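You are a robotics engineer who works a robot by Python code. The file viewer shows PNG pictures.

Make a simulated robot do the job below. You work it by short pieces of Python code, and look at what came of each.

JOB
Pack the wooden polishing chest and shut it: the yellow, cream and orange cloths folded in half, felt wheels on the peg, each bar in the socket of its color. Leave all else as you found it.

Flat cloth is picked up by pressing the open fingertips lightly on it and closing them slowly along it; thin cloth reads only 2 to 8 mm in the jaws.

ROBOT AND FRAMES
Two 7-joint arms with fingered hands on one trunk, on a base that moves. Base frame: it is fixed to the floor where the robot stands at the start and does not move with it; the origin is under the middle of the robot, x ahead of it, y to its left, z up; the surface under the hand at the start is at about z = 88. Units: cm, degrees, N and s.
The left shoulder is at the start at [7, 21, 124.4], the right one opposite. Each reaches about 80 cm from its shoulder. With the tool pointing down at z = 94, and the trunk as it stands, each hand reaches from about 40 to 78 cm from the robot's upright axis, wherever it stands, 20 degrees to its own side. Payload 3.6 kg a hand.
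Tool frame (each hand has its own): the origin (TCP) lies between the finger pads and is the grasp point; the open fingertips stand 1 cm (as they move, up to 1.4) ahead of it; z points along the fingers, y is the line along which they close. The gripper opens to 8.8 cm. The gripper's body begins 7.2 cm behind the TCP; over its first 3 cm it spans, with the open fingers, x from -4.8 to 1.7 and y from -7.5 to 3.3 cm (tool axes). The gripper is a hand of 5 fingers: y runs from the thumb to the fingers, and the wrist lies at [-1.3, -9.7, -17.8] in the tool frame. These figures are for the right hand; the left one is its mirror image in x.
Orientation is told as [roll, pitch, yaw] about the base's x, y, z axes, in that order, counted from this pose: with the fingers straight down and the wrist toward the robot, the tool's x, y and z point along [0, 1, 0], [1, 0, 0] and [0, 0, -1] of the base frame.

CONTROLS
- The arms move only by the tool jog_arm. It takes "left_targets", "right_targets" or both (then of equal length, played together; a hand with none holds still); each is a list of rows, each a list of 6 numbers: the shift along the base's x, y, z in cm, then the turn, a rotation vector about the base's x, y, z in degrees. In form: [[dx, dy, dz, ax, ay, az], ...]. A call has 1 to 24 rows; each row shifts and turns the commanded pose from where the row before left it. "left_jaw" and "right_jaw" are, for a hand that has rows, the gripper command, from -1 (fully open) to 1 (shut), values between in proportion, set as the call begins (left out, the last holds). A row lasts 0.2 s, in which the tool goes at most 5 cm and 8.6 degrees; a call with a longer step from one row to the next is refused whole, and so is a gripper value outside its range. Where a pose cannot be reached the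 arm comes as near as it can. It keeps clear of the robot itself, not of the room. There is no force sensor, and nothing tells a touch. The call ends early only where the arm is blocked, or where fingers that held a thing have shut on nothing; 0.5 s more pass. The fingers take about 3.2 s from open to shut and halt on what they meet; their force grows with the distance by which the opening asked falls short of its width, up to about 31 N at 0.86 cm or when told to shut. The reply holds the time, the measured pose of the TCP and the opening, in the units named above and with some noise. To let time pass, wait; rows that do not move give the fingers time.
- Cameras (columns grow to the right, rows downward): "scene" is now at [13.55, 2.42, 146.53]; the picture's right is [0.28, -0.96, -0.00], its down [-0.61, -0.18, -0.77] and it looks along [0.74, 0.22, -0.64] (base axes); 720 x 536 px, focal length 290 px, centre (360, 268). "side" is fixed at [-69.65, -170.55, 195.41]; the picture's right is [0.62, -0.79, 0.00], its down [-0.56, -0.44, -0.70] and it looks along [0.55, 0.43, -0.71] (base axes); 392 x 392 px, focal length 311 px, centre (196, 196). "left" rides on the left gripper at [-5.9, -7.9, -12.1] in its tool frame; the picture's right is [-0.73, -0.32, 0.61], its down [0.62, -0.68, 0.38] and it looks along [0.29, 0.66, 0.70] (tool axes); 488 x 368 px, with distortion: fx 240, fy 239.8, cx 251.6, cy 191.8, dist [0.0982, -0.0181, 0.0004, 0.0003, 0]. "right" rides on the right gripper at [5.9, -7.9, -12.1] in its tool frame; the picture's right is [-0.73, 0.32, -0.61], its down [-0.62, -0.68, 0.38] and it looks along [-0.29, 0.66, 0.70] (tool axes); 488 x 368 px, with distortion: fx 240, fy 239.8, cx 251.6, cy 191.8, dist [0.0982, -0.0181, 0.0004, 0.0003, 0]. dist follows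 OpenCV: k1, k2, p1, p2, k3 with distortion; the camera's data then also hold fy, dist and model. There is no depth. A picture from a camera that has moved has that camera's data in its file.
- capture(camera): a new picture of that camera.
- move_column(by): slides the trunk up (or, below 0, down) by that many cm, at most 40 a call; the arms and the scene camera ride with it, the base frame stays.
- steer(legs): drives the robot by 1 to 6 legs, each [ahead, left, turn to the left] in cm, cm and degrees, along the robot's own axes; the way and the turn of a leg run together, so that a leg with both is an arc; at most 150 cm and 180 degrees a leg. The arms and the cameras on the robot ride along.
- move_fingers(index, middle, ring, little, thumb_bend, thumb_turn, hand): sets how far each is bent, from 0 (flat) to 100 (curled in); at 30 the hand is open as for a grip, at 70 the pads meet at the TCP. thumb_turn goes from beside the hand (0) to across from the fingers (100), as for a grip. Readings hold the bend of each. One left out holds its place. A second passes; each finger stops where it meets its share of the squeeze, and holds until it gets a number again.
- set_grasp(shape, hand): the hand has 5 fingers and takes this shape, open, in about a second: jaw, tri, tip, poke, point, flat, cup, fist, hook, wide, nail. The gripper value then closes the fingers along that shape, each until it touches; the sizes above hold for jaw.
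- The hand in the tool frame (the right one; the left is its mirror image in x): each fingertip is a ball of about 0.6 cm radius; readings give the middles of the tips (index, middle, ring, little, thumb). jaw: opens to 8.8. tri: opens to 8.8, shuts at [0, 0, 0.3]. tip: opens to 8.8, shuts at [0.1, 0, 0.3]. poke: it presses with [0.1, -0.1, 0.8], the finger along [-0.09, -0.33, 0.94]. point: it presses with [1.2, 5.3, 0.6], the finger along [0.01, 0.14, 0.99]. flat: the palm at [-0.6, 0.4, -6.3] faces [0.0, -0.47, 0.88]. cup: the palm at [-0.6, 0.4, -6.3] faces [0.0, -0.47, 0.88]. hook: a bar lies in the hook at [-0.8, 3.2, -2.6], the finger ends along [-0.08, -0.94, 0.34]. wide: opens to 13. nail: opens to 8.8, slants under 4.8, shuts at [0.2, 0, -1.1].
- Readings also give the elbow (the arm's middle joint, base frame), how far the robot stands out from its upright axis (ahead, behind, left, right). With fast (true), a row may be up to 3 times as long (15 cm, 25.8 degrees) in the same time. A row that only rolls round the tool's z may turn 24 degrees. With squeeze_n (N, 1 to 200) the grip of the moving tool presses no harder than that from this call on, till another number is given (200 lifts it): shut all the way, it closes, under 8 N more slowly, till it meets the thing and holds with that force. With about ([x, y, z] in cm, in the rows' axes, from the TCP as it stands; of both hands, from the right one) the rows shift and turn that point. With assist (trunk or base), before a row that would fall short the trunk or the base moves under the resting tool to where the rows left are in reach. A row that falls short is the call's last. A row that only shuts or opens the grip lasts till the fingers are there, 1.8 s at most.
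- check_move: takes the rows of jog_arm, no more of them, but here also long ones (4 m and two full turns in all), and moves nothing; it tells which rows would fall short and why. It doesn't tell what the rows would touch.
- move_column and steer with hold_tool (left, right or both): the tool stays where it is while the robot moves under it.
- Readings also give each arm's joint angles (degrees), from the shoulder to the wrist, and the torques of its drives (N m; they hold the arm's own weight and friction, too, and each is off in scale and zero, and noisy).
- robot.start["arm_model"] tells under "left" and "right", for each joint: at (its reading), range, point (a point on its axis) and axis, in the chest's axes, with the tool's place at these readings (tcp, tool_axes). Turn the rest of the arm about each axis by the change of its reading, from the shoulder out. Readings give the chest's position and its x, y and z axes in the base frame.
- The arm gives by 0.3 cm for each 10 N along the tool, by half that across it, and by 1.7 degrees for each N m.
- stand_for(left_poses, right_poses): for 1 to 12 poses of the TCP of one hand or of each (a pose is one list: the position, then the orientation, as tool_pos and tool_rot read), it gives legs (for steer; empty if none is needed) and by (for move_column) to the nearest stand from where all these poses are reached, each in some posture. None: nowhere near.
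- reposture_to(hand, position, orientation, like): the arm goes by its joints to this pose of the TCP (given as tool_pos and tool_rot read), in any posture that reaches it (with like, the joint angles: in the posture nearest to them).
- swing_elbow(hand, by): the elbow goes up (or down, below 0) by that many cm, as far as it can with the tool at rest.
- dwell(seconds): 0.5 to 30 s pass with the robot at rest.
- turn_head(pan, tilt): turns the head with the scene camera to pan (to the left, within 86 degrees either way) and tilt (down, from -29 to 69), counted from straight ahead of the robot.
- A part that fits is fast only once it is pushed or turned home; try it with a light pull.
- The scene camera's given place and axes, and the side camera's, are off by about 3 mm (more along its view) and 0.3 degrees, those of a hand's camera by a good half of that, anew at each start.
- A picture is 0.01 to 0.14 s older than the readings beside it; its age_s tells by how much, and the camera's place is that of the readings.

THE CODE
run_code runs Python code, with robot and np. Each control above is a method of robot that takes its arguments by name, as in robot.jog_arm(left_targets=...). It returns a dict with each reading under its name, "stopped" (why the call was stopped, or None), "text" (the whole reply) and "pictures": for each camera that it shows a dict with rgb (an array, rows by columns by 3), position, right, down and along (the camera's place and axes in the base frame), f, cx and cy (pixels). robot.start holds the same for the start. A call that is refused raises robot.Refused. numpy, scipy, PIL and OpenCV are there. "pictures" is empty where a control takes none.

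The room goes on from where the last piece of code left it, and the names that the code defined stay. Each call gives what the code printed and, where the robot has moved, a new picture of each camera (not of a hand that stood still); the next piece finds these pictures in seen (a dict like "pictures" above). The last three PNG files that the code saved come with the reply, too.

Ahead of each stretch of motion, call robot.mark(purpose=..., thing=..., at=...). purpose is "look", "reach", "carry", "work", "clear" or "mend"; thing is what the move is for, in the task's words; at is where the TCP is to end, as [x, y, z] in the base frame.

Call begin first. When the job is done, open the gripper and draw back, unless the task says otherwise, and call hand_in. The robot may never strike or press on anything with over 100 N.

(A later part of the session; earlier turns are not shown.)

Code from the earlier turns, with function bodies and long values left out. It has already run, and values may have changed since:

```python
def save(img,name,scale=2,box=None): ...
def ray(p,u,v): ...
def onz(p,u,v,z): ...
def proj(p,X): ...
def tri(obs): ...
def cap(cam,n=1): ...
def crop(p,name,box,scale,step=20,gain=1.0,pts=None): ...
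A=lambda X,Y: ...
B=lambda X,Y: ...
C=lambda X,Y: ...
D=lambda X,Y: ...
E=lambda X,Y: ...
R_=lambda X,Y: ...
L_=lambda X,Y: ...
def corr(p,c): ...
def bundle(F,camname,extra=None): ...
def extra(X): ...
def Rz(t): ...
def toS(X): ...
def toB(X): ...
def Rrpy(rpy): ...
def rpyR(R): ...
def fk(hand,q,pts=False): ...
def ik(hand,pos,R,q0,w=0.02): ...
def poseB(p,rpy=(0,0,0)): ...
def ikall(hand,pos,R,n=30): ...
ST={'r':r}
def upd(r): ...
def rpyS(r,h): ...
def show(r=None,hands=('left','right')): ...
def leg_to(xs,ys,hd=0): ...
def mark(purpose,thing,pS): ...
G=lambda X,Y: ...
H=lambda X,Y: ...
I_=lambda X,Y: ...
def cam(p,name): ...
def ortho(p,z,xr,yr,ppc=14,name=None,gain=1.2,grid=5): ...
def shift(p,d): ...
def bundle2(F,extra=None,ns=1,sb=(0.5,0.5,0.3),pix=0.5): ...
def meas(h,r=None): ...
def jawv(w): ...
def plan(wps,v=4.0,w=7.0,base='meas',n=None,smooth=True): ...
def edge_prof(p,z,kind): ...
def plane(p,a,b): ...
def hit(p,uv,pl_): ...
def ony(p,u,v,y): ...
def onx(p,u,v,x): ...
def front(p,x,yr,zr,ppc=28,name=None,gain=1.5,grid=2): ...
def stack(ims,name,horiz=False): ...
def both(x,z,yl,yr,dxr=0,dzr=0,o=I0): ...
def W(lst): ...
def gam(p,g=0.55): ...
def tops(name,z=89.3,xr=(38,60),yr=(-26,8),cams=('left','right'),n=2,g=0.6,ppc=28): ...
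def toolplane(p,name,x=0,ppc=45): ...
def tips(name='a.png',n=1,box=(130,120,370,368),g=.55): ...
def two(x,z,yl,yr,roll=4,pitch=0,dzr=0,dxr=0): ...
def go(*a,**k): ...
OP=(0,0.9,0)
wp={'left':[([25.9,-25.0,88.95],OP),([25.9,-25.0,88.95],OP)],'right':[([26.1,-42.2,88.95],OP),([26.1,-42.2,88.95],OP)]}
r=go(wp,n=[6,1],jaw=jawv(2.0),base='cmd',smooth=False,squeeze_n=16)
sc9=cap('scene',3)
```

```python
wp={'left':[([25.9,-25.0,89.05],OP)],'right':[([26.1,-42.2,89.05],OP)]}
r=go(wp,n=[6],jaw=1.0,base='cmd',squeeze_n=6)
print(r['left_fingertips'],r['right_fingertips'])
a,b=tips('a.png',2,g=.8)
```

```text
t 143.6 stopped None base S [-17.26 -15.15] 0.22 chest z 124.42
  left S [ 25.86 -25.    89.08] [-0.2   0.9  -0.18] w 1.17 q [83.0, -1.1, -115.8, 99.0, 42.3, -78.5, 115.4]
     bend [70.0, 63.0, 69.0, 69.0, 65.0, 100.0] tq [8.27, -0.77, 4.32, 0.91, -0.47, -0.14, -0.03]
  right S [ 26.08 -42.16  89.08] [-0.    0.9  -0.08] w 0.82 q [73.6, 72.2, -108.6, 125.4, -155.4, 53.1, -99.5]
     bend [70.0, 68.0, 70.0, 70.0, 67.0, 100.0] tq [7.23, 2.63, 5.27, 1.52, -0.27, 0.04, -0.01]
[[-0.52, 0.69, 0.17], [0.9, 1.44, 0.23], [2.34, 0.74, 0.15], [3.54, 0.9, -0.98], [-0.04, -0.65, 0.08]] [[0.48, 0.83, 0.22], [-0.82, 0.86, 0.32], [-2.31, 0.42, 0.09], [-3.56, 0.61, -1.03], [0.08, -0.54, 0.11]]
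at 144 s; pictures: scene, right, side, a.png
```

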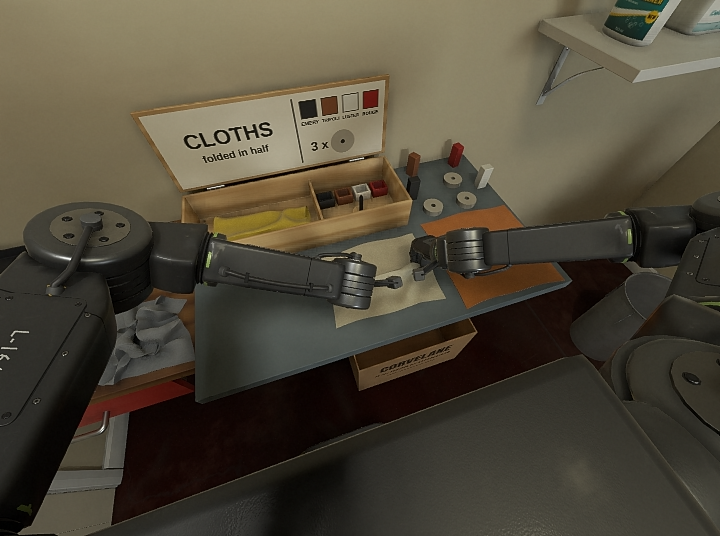

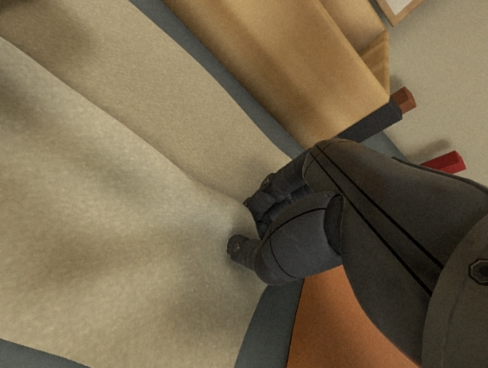

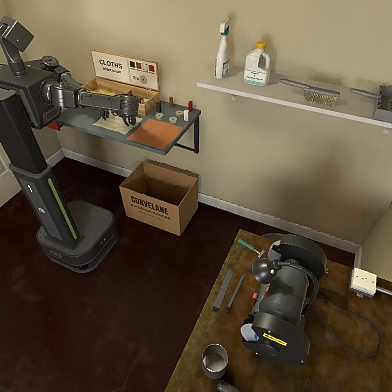

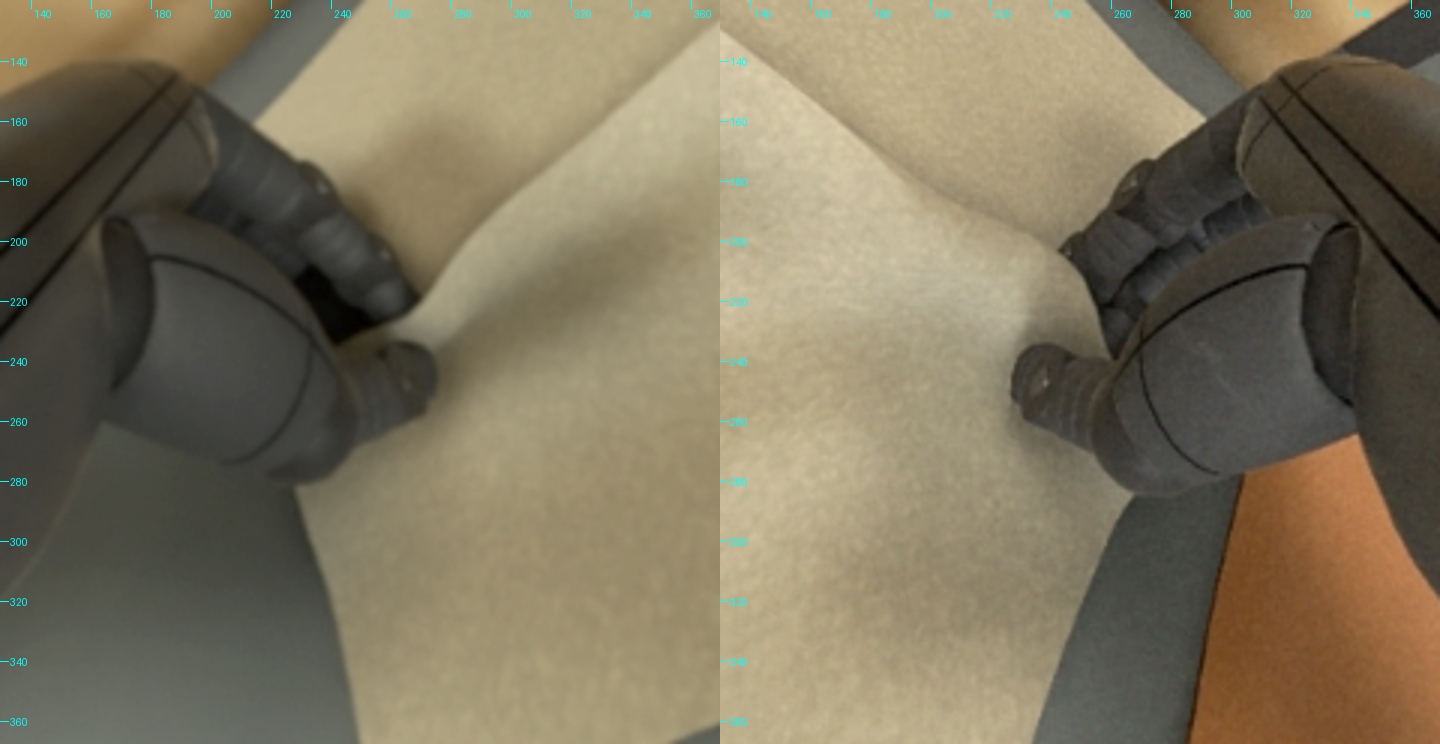

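```python
mark('work','cream cloth',[27.5,-41.2,104])
wp={'left':[([26.0,-25.0,91],OP),([26.8,-24.8,97],(0,2,0)),([28,-23.9,104],(0,2,0))],'right':[([26.1,-42.2,91],OP),([26.8,-42.1,97],(0,2,0)),([28,-41.3,104],(0,2,0))]}
rr=go(wp,n=[3,4,4],check=True)
if 'every row' in rr['text']:
    r=go(wp,n=[3,4,4])
    print(r['left_fingertips'],r['right_fingertips'])
    for i in range(4): _=cap('side',1)
    rh6=cap('right',2); lh6=cap('left',2); sc6=cap('scene',2); sd6=cap('side',3)
    stack([front(cam(p,n),28,(-50,-16),(86,107),21,gain=1.2) for p,n in ((sc6,'scene'),(lh6,'left'),(rh6,'right'))],'a.png')
    crop(sd6,'b.png',(85,75,145,135),16,5,1.1)
```

```text
rows 11 every row is in reach
left fingertips at the last pose, as now bent (base frame): [[33.5, -17.2, 103.8], [33.8, -15.7, 103.8], [32.8, -14.5, 103.9], [32.8, -13.2, 105.0], [32.1, -17.1, 103.9]]
right fingertips at the last pose, as now bent (base frame): [[37.3, -33.4, 103.8], [37.6, -34.6, 103.7], [37.6, -36.1, 103.9], [38.1, -37.3, 105.0], [36.1, -33.9, 103.9]]
t 146.4 stopped None base S [-17.26 -15.15] 0.22 chest z 124.43
  left S [ 27.94 -23.88 104.  ] [0.2  1.9  0.32] w 1.17 q [113.4, 0.3, -115.2, 106.0, 70.6, -70.0, 112.0]
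     bend [70.0, 63.0, 69.0, 69.0, 66.0, 100.0] tq [8.64, 2.54, 3.82, -1.98, -0.33, -0.21, -0.12]
  right S [ 28.06 -41.37 103.99] [-0.1   2.1   0.32] w 0.82 q [94.1, 75.3, -99.3, 131.7, -123.9, 67.5, -116.4]
     bend [70.0, 70.0, 70.0, 71.0, 67.0, 100.0] tq [7.16, -0.57, 5.83, -0.09, -0.35, -0.13, -0.02]
[[-0.52, 0.69, 0.17], [0.9, 1.44, 0.23], [2.34, 0.74, 0.15], [3.54, 0.9, -0.98], [-0.04, -0.65, 0.08]] [[0.48, 0.83, 0.22], [-1.05, 0.67, 0.19], [-2.39, 0.42, 0.03], [-3.56, 0.61, -1.03], [0.08, -0.54, 0.11]]
at 149 s; pictures: scene, right, left, side, a.png, b.png
```

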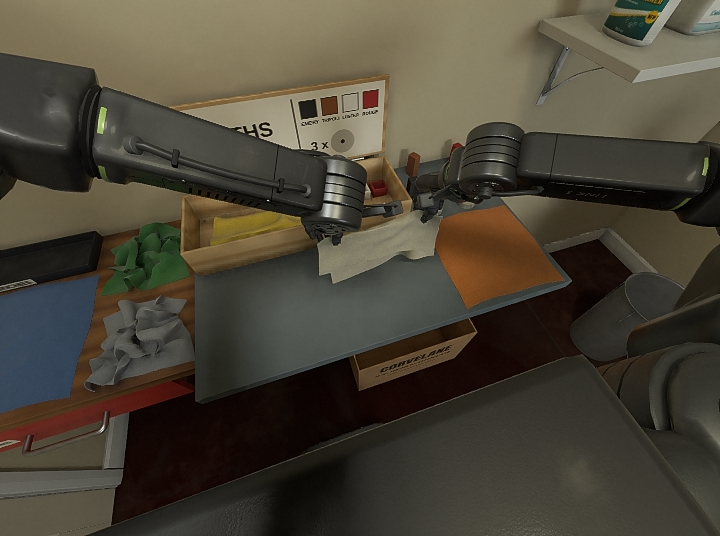

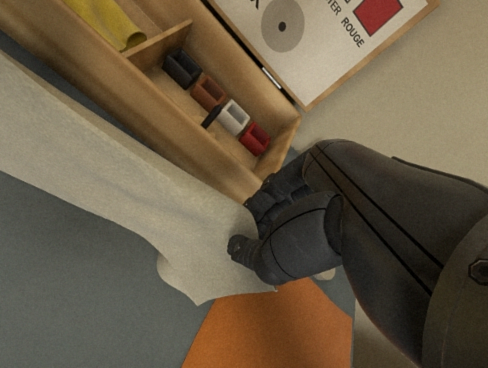

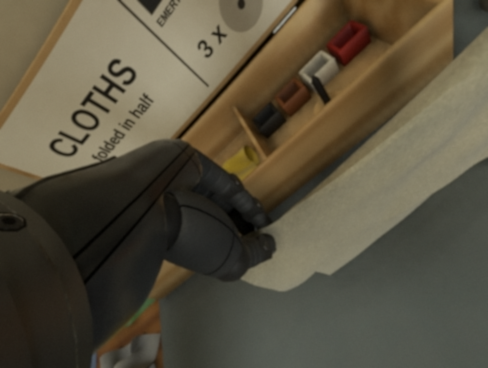

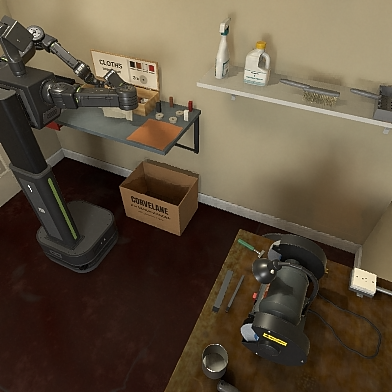

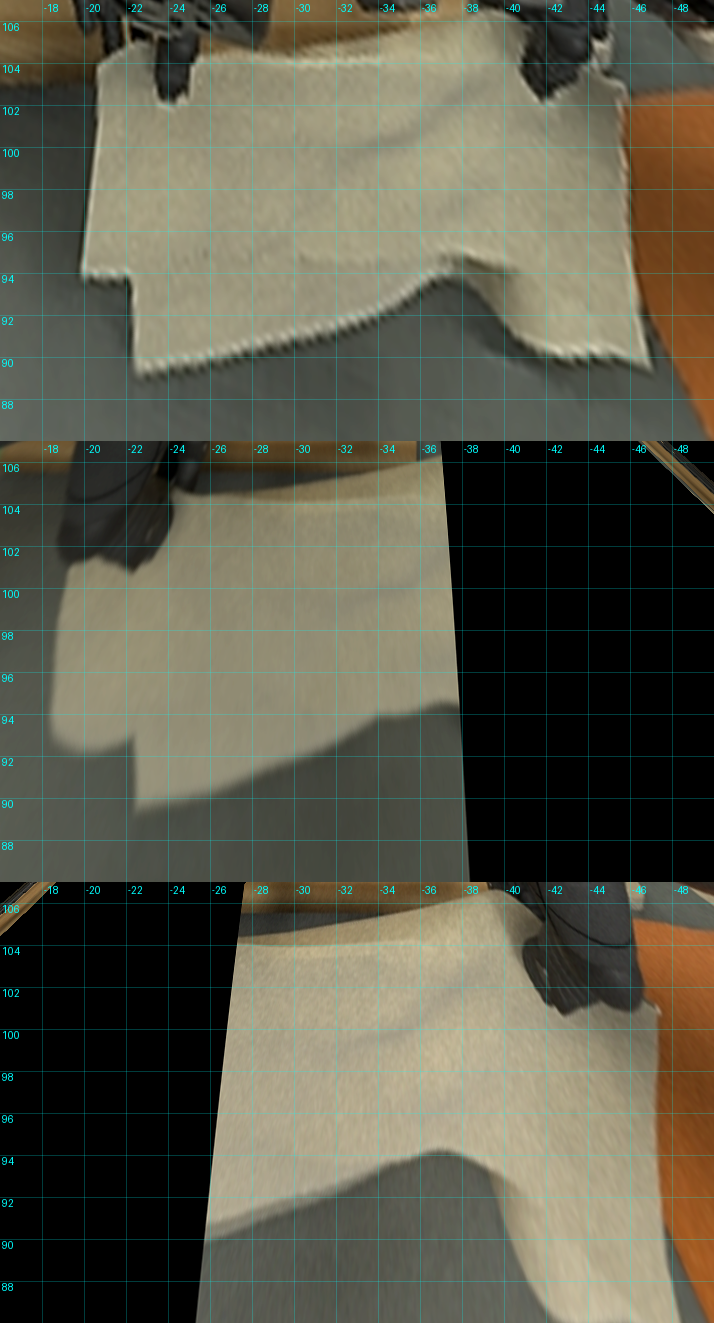

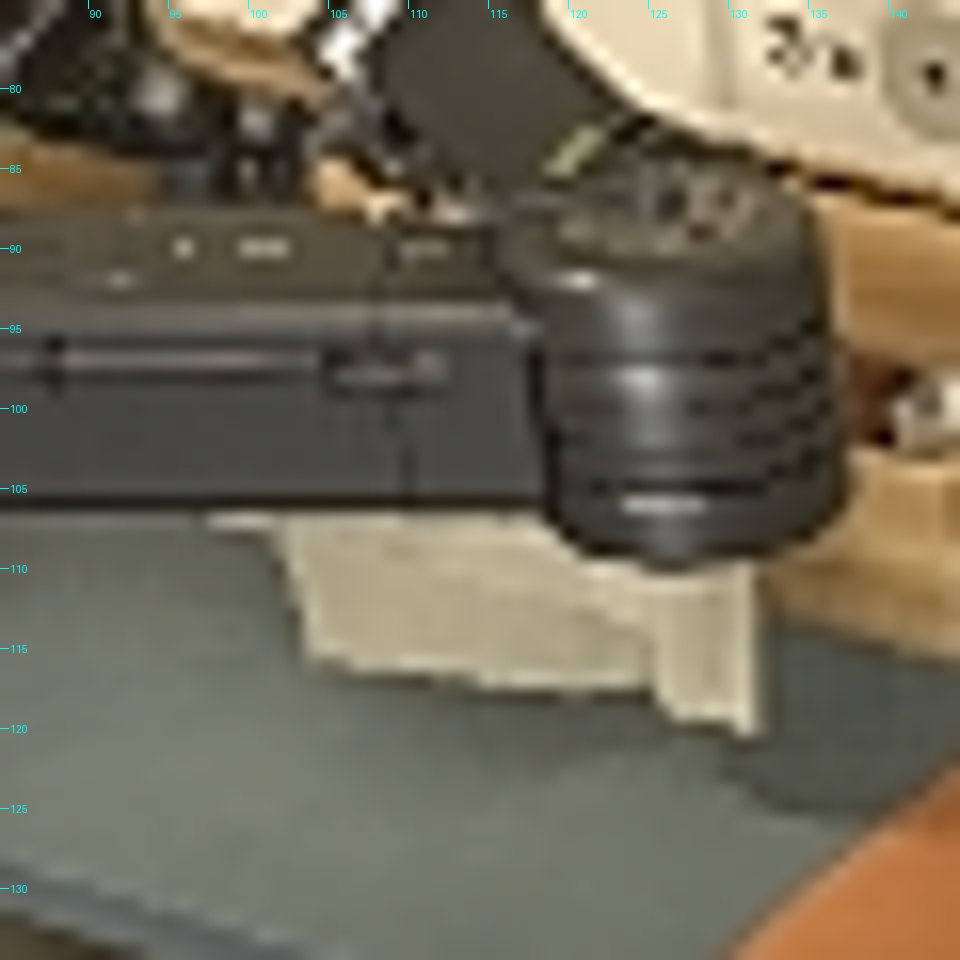

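```python
crop(sc6,'a.png',(305,200,455,300),9,10,1.25)
crop(gam(lh6,.8),'b.png',(220,40,488,310),4,10,1.3)
crop(gam(rh6,.8),'c.png',(0,40,300,320),4,10,1.3)
```

```text
at 149 s; pictures: a.png, b.png, c.png
```

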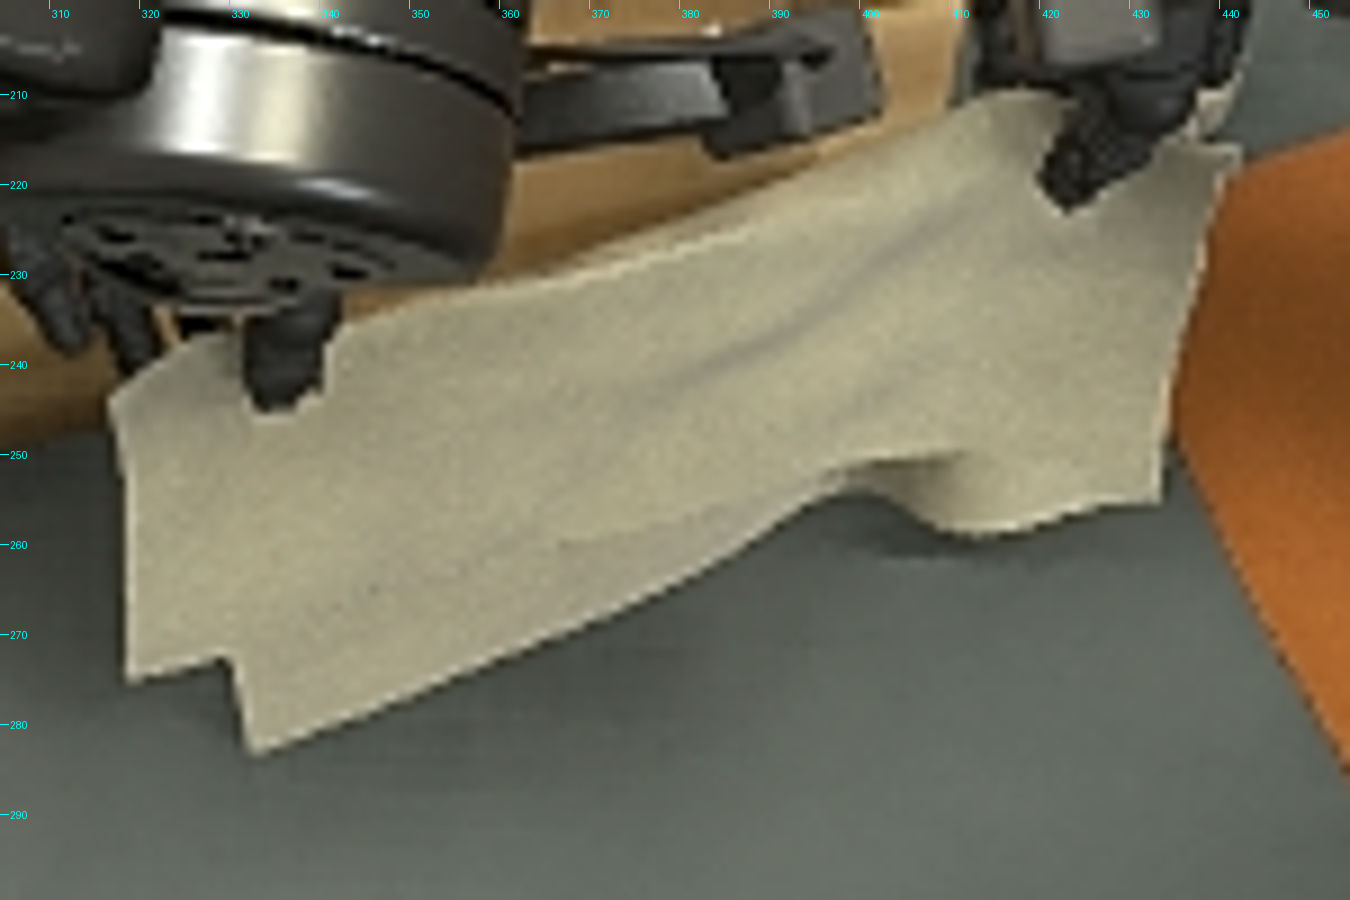

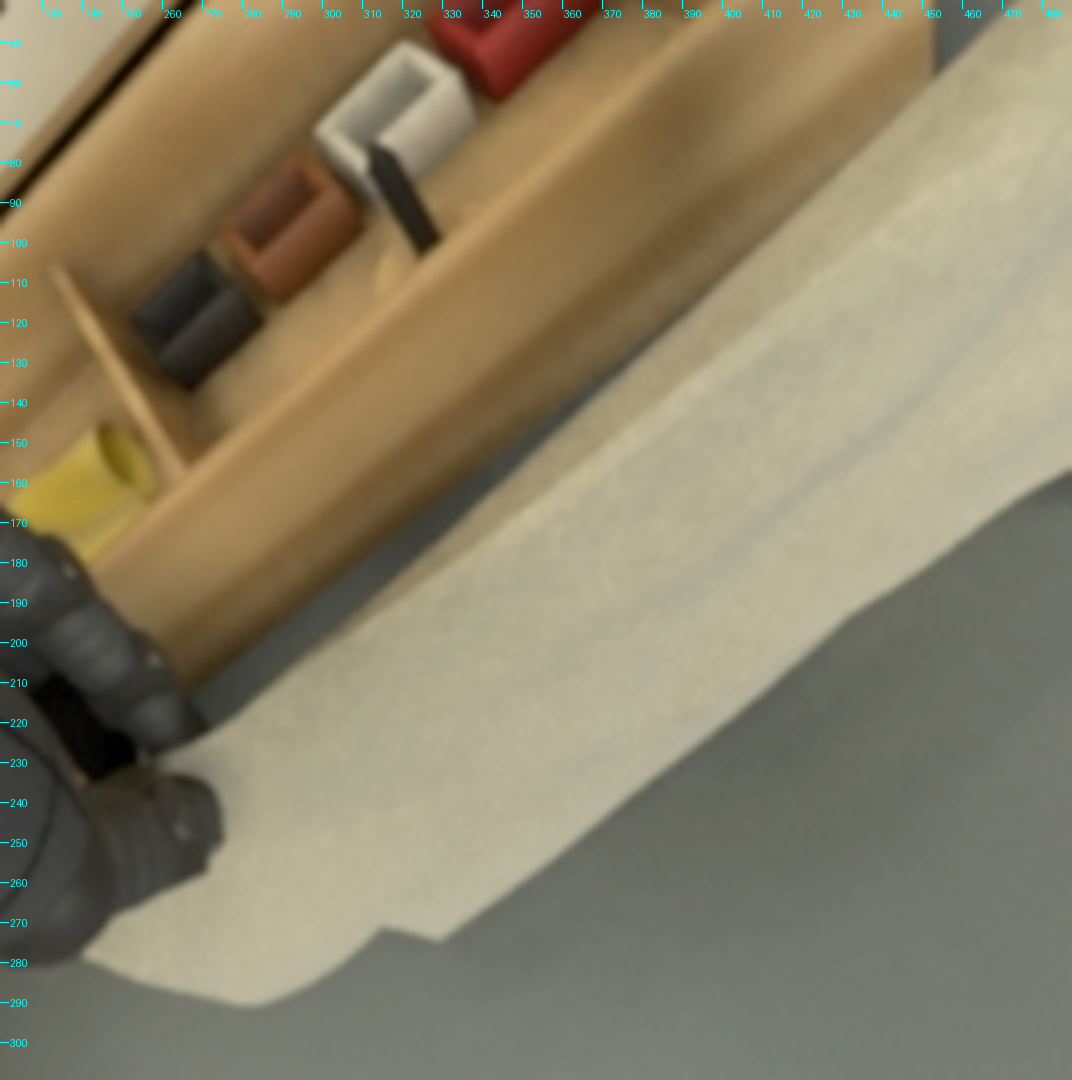

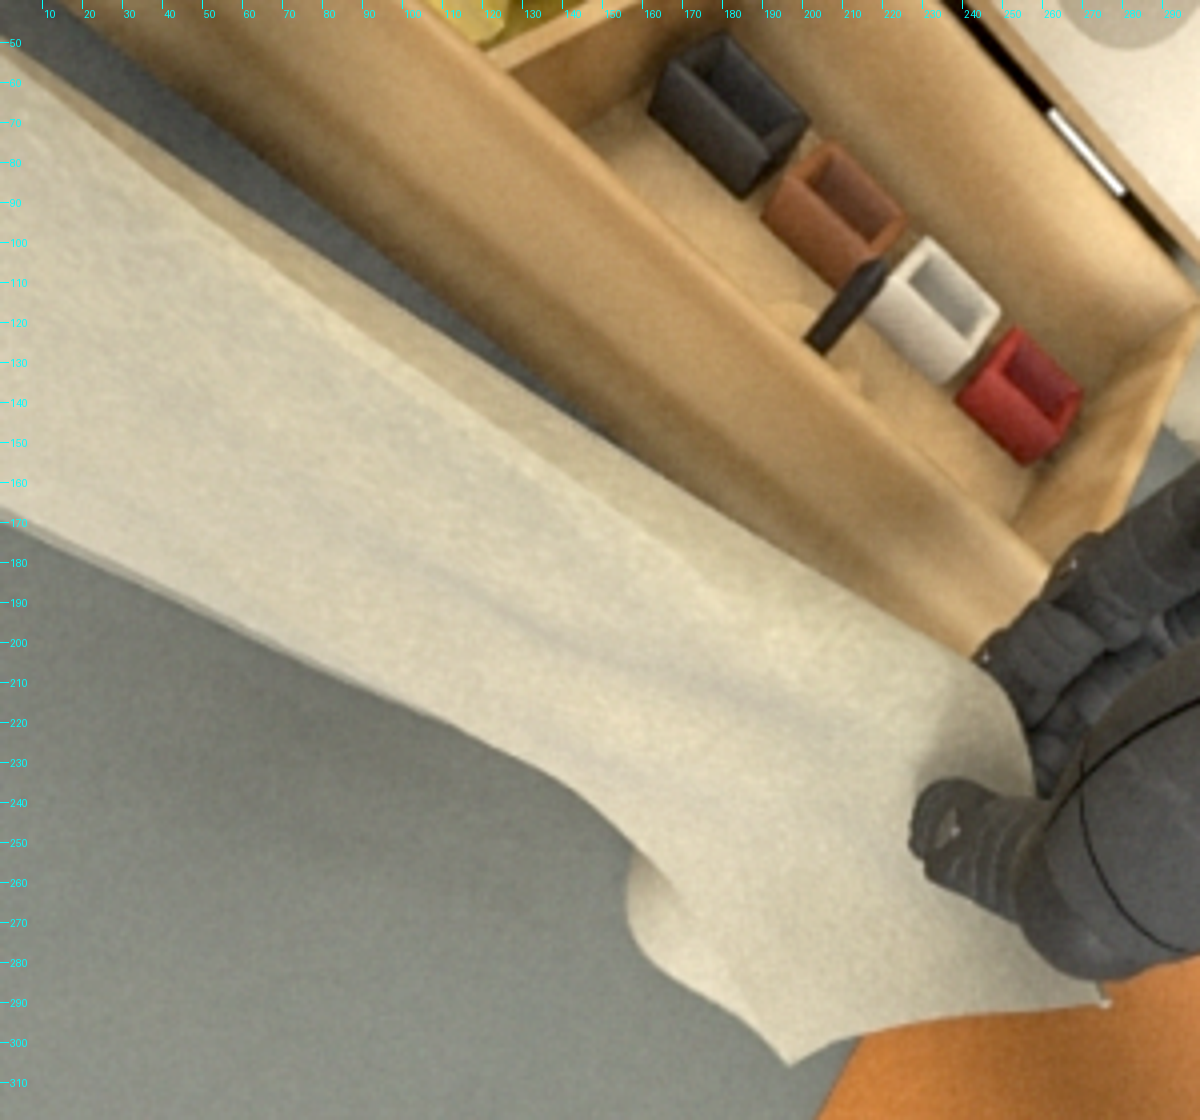

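```python
import inspect
show(ST['r'],['left','right'])
```

```text
t 146.4 stopped None base S [-17.26 -15.15] 0.22 chest z 124.43
  left S [ 27.94 -23.88 104.  ] [0.2  1.9  0.32] w 1.17 q [113.4, 0.3, -115.2, 106.0, 70.6, -70.0, 112.0]
     bend [70.0, 63.0, 69.0, 69.0, 66.0, 100.0] tq [8.64, 2.54, 3.82, -1.98, -0.33, -0.21, -0.12]
  right S [ 28.06 -41.37 103.99] [-0.1   2.1   0.32] w 0.82 q [94.1, 75.3, -99.3, 131.7, -123.9, 67.5, -116.4]
     bend [70.0, 70.0, 70.0, 71.0, 67.0, 100.0] tq [7.16, -0.57, 5.83, -0.09, -0.35, -0.13, -0.02]
at 149 s; pictures: none, as the robot has not moved
```

```python
sc=cap('scene',3); sd=cap('side',3)
crop(sc,'a.png',(180,100,560,380),3,20,1.2)
a,b=tips('b.png',2,box=(60,40,440,368))
crop(sd,'c.png',(120,60,330,260),5,20,1.2)
```

```text
at 149 s; pictures: a.png, c.png
```

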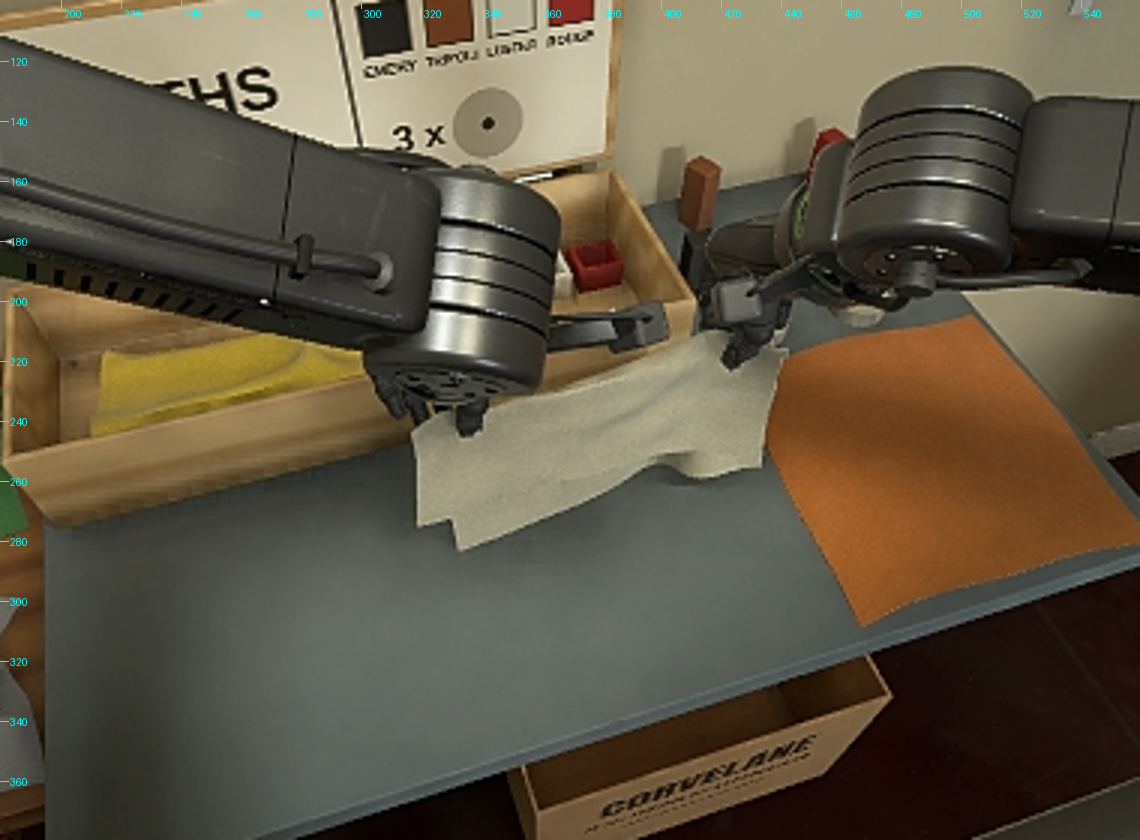

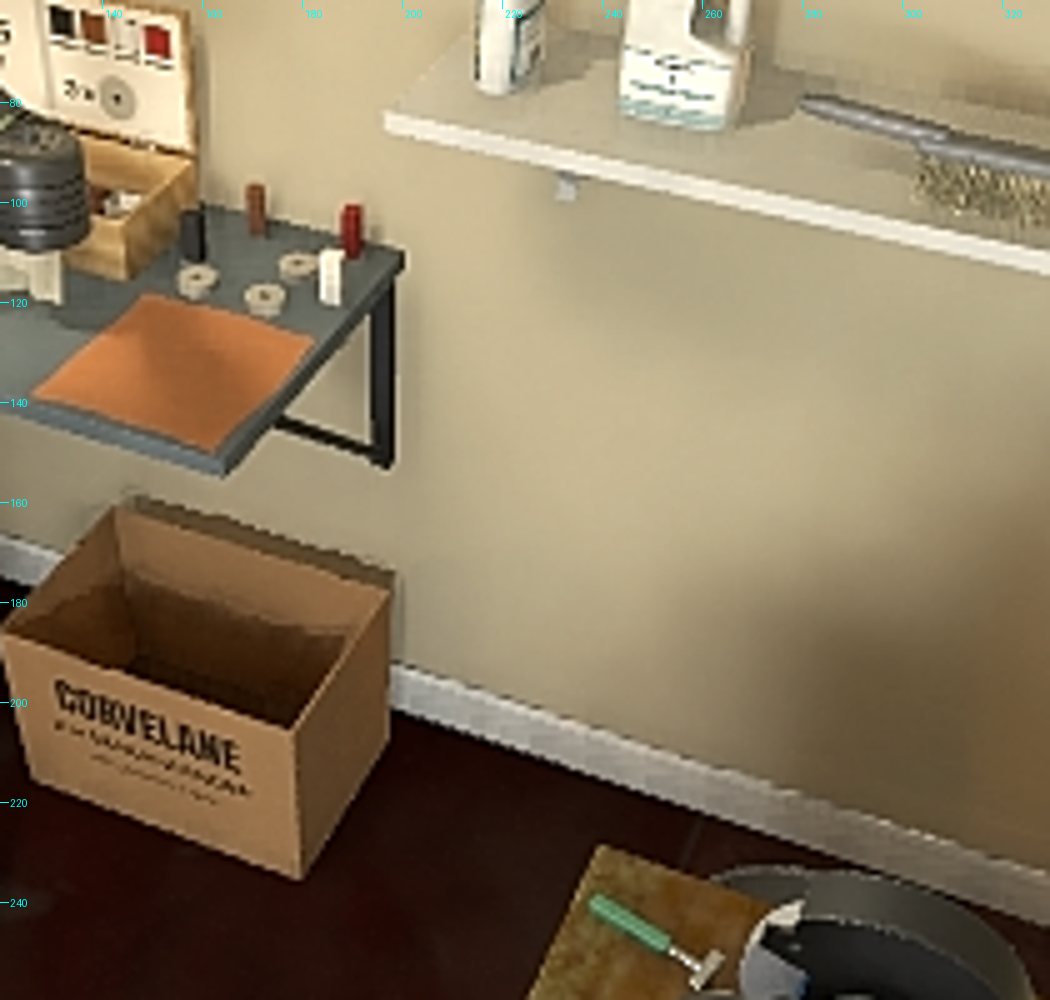

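View b.png

```text
The path b.png is not an absolute path, it should start with `/`. Maybe you meant /b.png?
```

```python
import os; print(os.getcwd())
crop(gam(a,.6),'a.png',(0,0,488,368),2.4,20,1.1)
crop(gam(b,.6),'b.png',(0,0,488,368),2.4,20,1.1)
```

```text
/workdir/runs/start0
at 149 s; pictures: a.png, b.png
```

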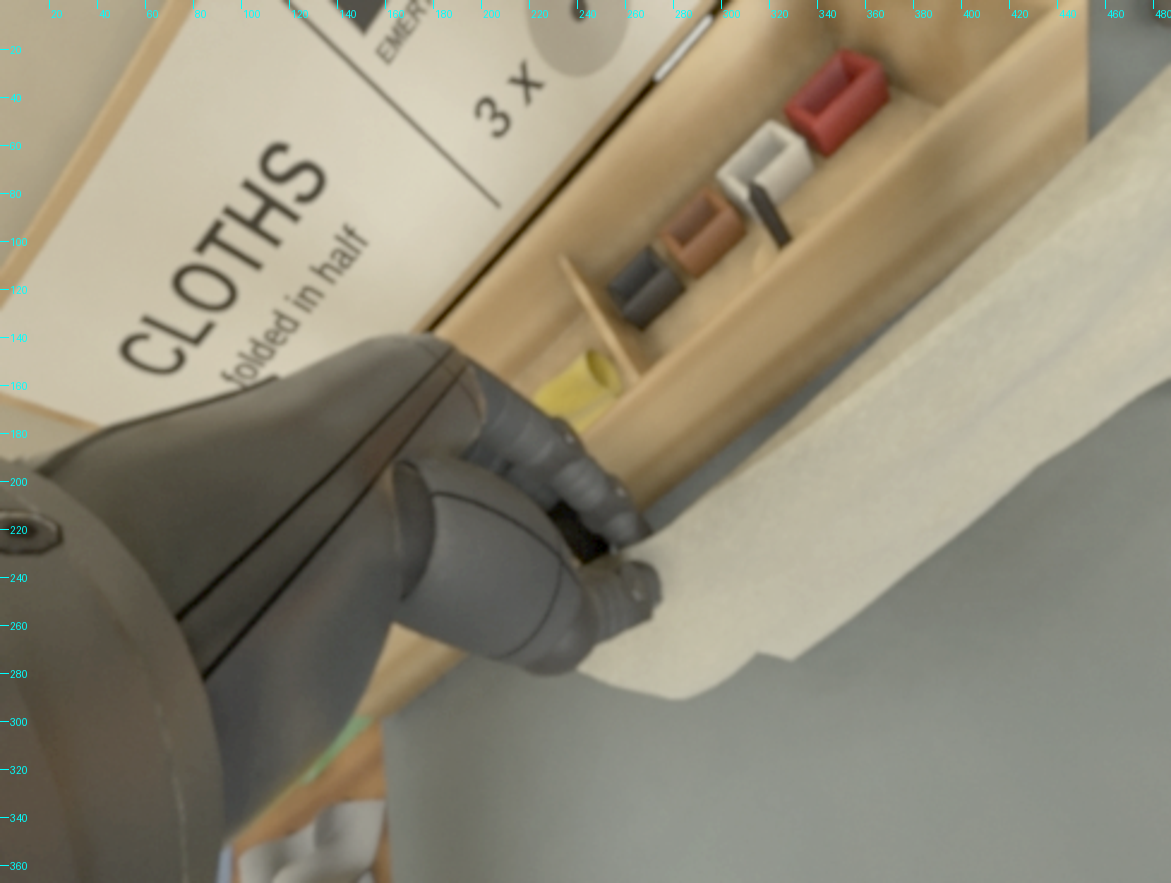

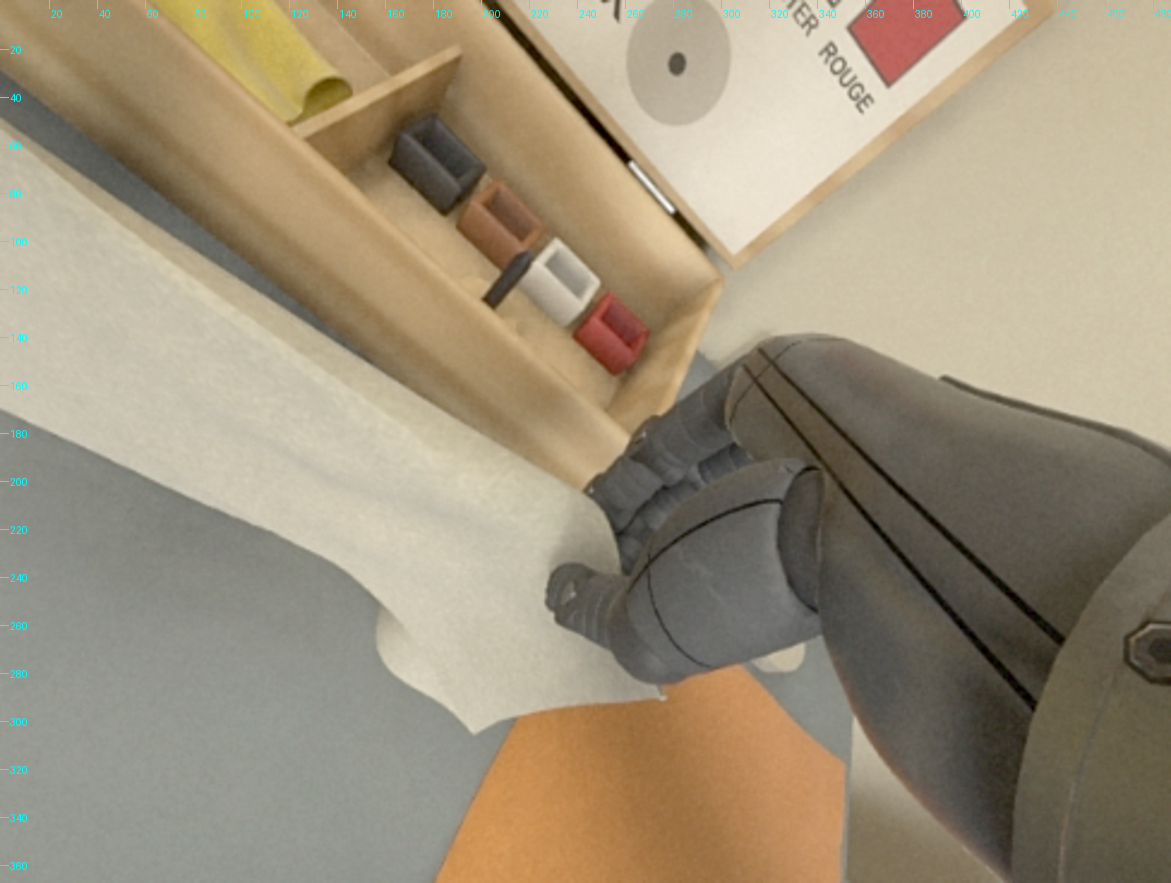

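```python
S_=cam(sc,'scene');L_=cam(a,'left');R_=cam(b,'right')
for nm,obs in [('NL',[(S_,319,275.5),(L_,283,291)]),('FL',[(S_,332.5,283.5),(L_,329.5,275)]),('notch',[(S_,330.5,273),(L_,315,272)]),('R',[(S_,433.5,255.3),(R_,197,306)]),('Rtop',[(S_,442,216.5),(R_,277,290)])]:
    X,e=tri(obs); print(nm,toS(X).round(2),e)
I1=front(S_,28,(-50,-16),(87,108),30,None,1.3); I1.save('a.png')
crop(gam(sc,.8),'b.png',(305,200,450,292),8,10,1.2)
```

```text
NL [ 27.16 -19.69  95.47] [array([-0.6, -0.6]), array([1.8, 1. ])]
FL [ 28.14 -22.38  89.2 ] [array([0., 0.]), array([-0.1, -0. ])]
notch [ 27.95 -22.37  93.53] [array([0.7, 0.6]), array([-1.9, -0.8])]
R [ 25.95 -45.05  93.09] [array([0., 0.]), array([-0.1, -0.1])]
Rtop [ 25.73 -43.65 105.78] [array([-0.1,  0.1]), array([0.4, 0.1])]
at 149 s; pictures: a.png, b.png
```

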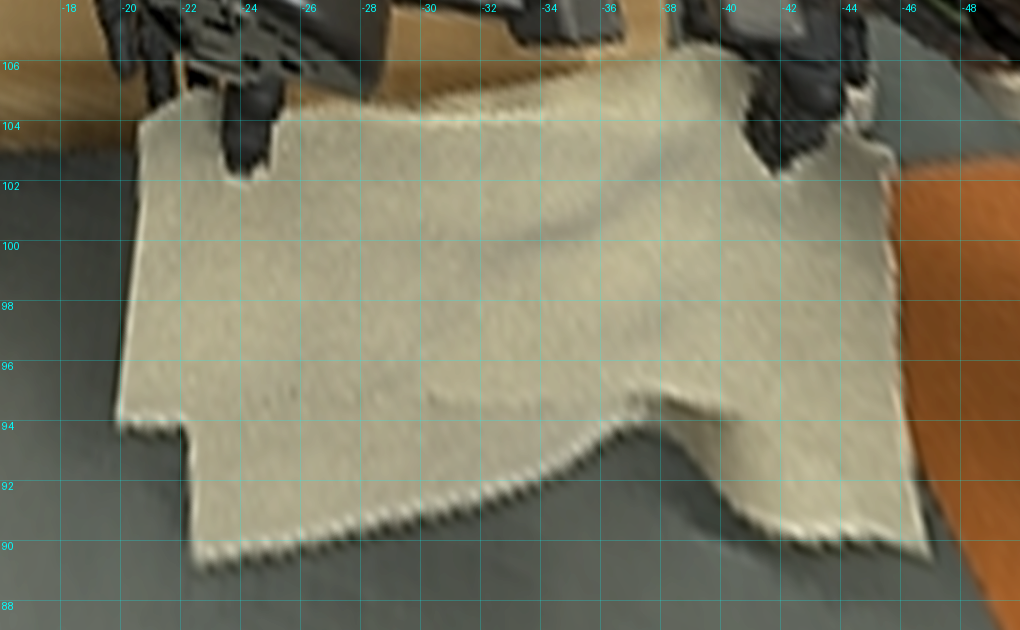

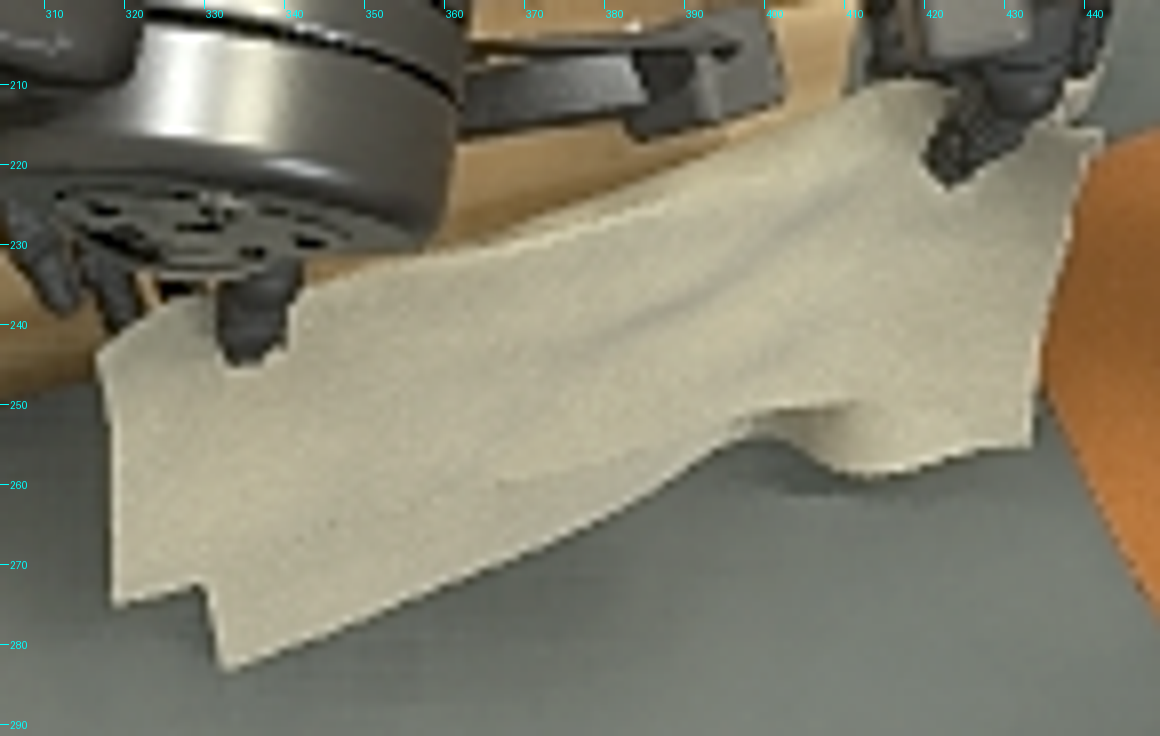

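```python
wps=[two(30,110,-18.5,-36,0,1),two(36,113.5,-8,-25.5,1,0,dxr=.7),two(42.4,113.2,-0.8,-18.3,2,0,dxr=1.4),two(42.6,106.5,-0.7,-18.2,3,0,dxr=1.4,dzr=-1)]
W_={'left':[w[0] for w in wps],'right':[w[1] for w in wps]}
r=go(W_,check=True,n=[3,4,4,4])
```

```text
rows 15 every row is in reach
left fingertips at the last pose, as now bent (base frame): [[42.5, 8.7, 106.3], [42.9, 10.2, 106.4], [41.9, 11.4, 106.5], [41.8, 12.6, 107.7], [41.1, 8.8, 106.4]]
right fingertips at the last pose, as now bent (base frame): [[47.6, -7.2, 105.3], [47.8, -8.6, 105.4], [47.8, -9.9, 105.6], [48.3, -11.1, 106.7], [46.4, -7.8, 105.4]]
at 149 s; pictures: scene, side
```

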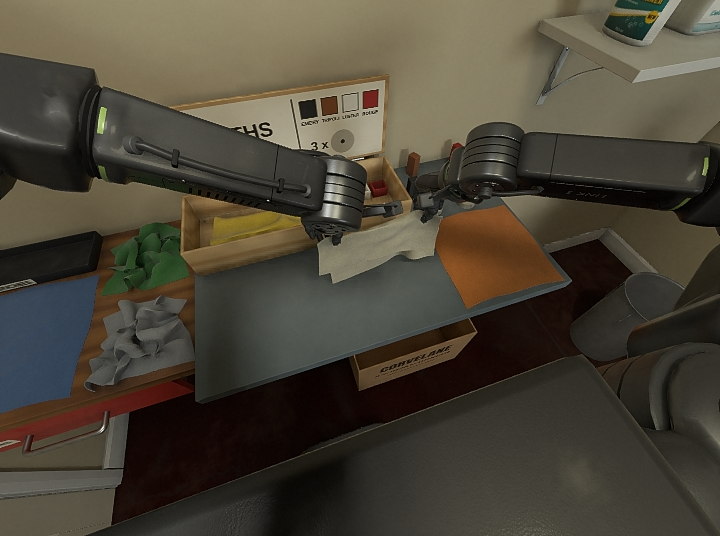

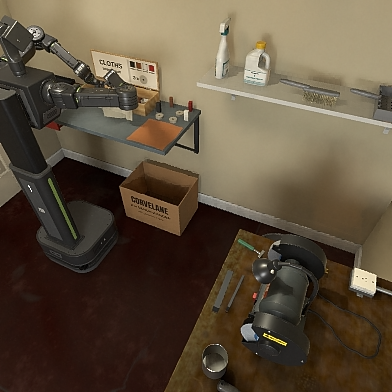

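```python
mark('carry','cream cloth',(52.5,-0.7,93))
r=go(W_,n=[3,4,4,4])
sc=cap('scene',2); a=cap('left',2); b=cap('right',2)
crop(gam(sc,.8),'a.png',(170,110,400,280),5,10,1.2)
crop(gam(a,.6),'b.png',(0,0,488,368),2.2,20,1.1)
crop(gam(b,.6),'c.png',(0,0,488,368),2.2,20,1.1)
```

```text
t 153.1 stopped None base S [-17.26 -15.15] 0.22 chest z 124.5
  left S [ 42.66  -0.66 106.52] [ 2.9   0.   -0.28] w 1.17 q [114.2, 33.7, -123.0, 98.9, 68.5, -55.2, 73.9]
     bend [70.0, 63.0, 69.0, 69.0, 66.0, 100.0] tq [9.29, -0.9, 4.06, -2.1, -0.43, -0.08, -0.08]
  right S [ 44.02 -18.17 105.58] [-2.7  -0.4  -0.18] w 0.82 q [106.0, 17.1, -114.3, 86.9, -112.5, 62.3, -100.8]
     bend [70.0, 70.0, 70.0, 71.0, 67.0, 100.0] tq [14.1, 1.8, 5.36, -1.5, -0.51, 0.1, 0.01]
at 153 s; pictures: scene, right, left, side, a.png, b.png, c.png
```

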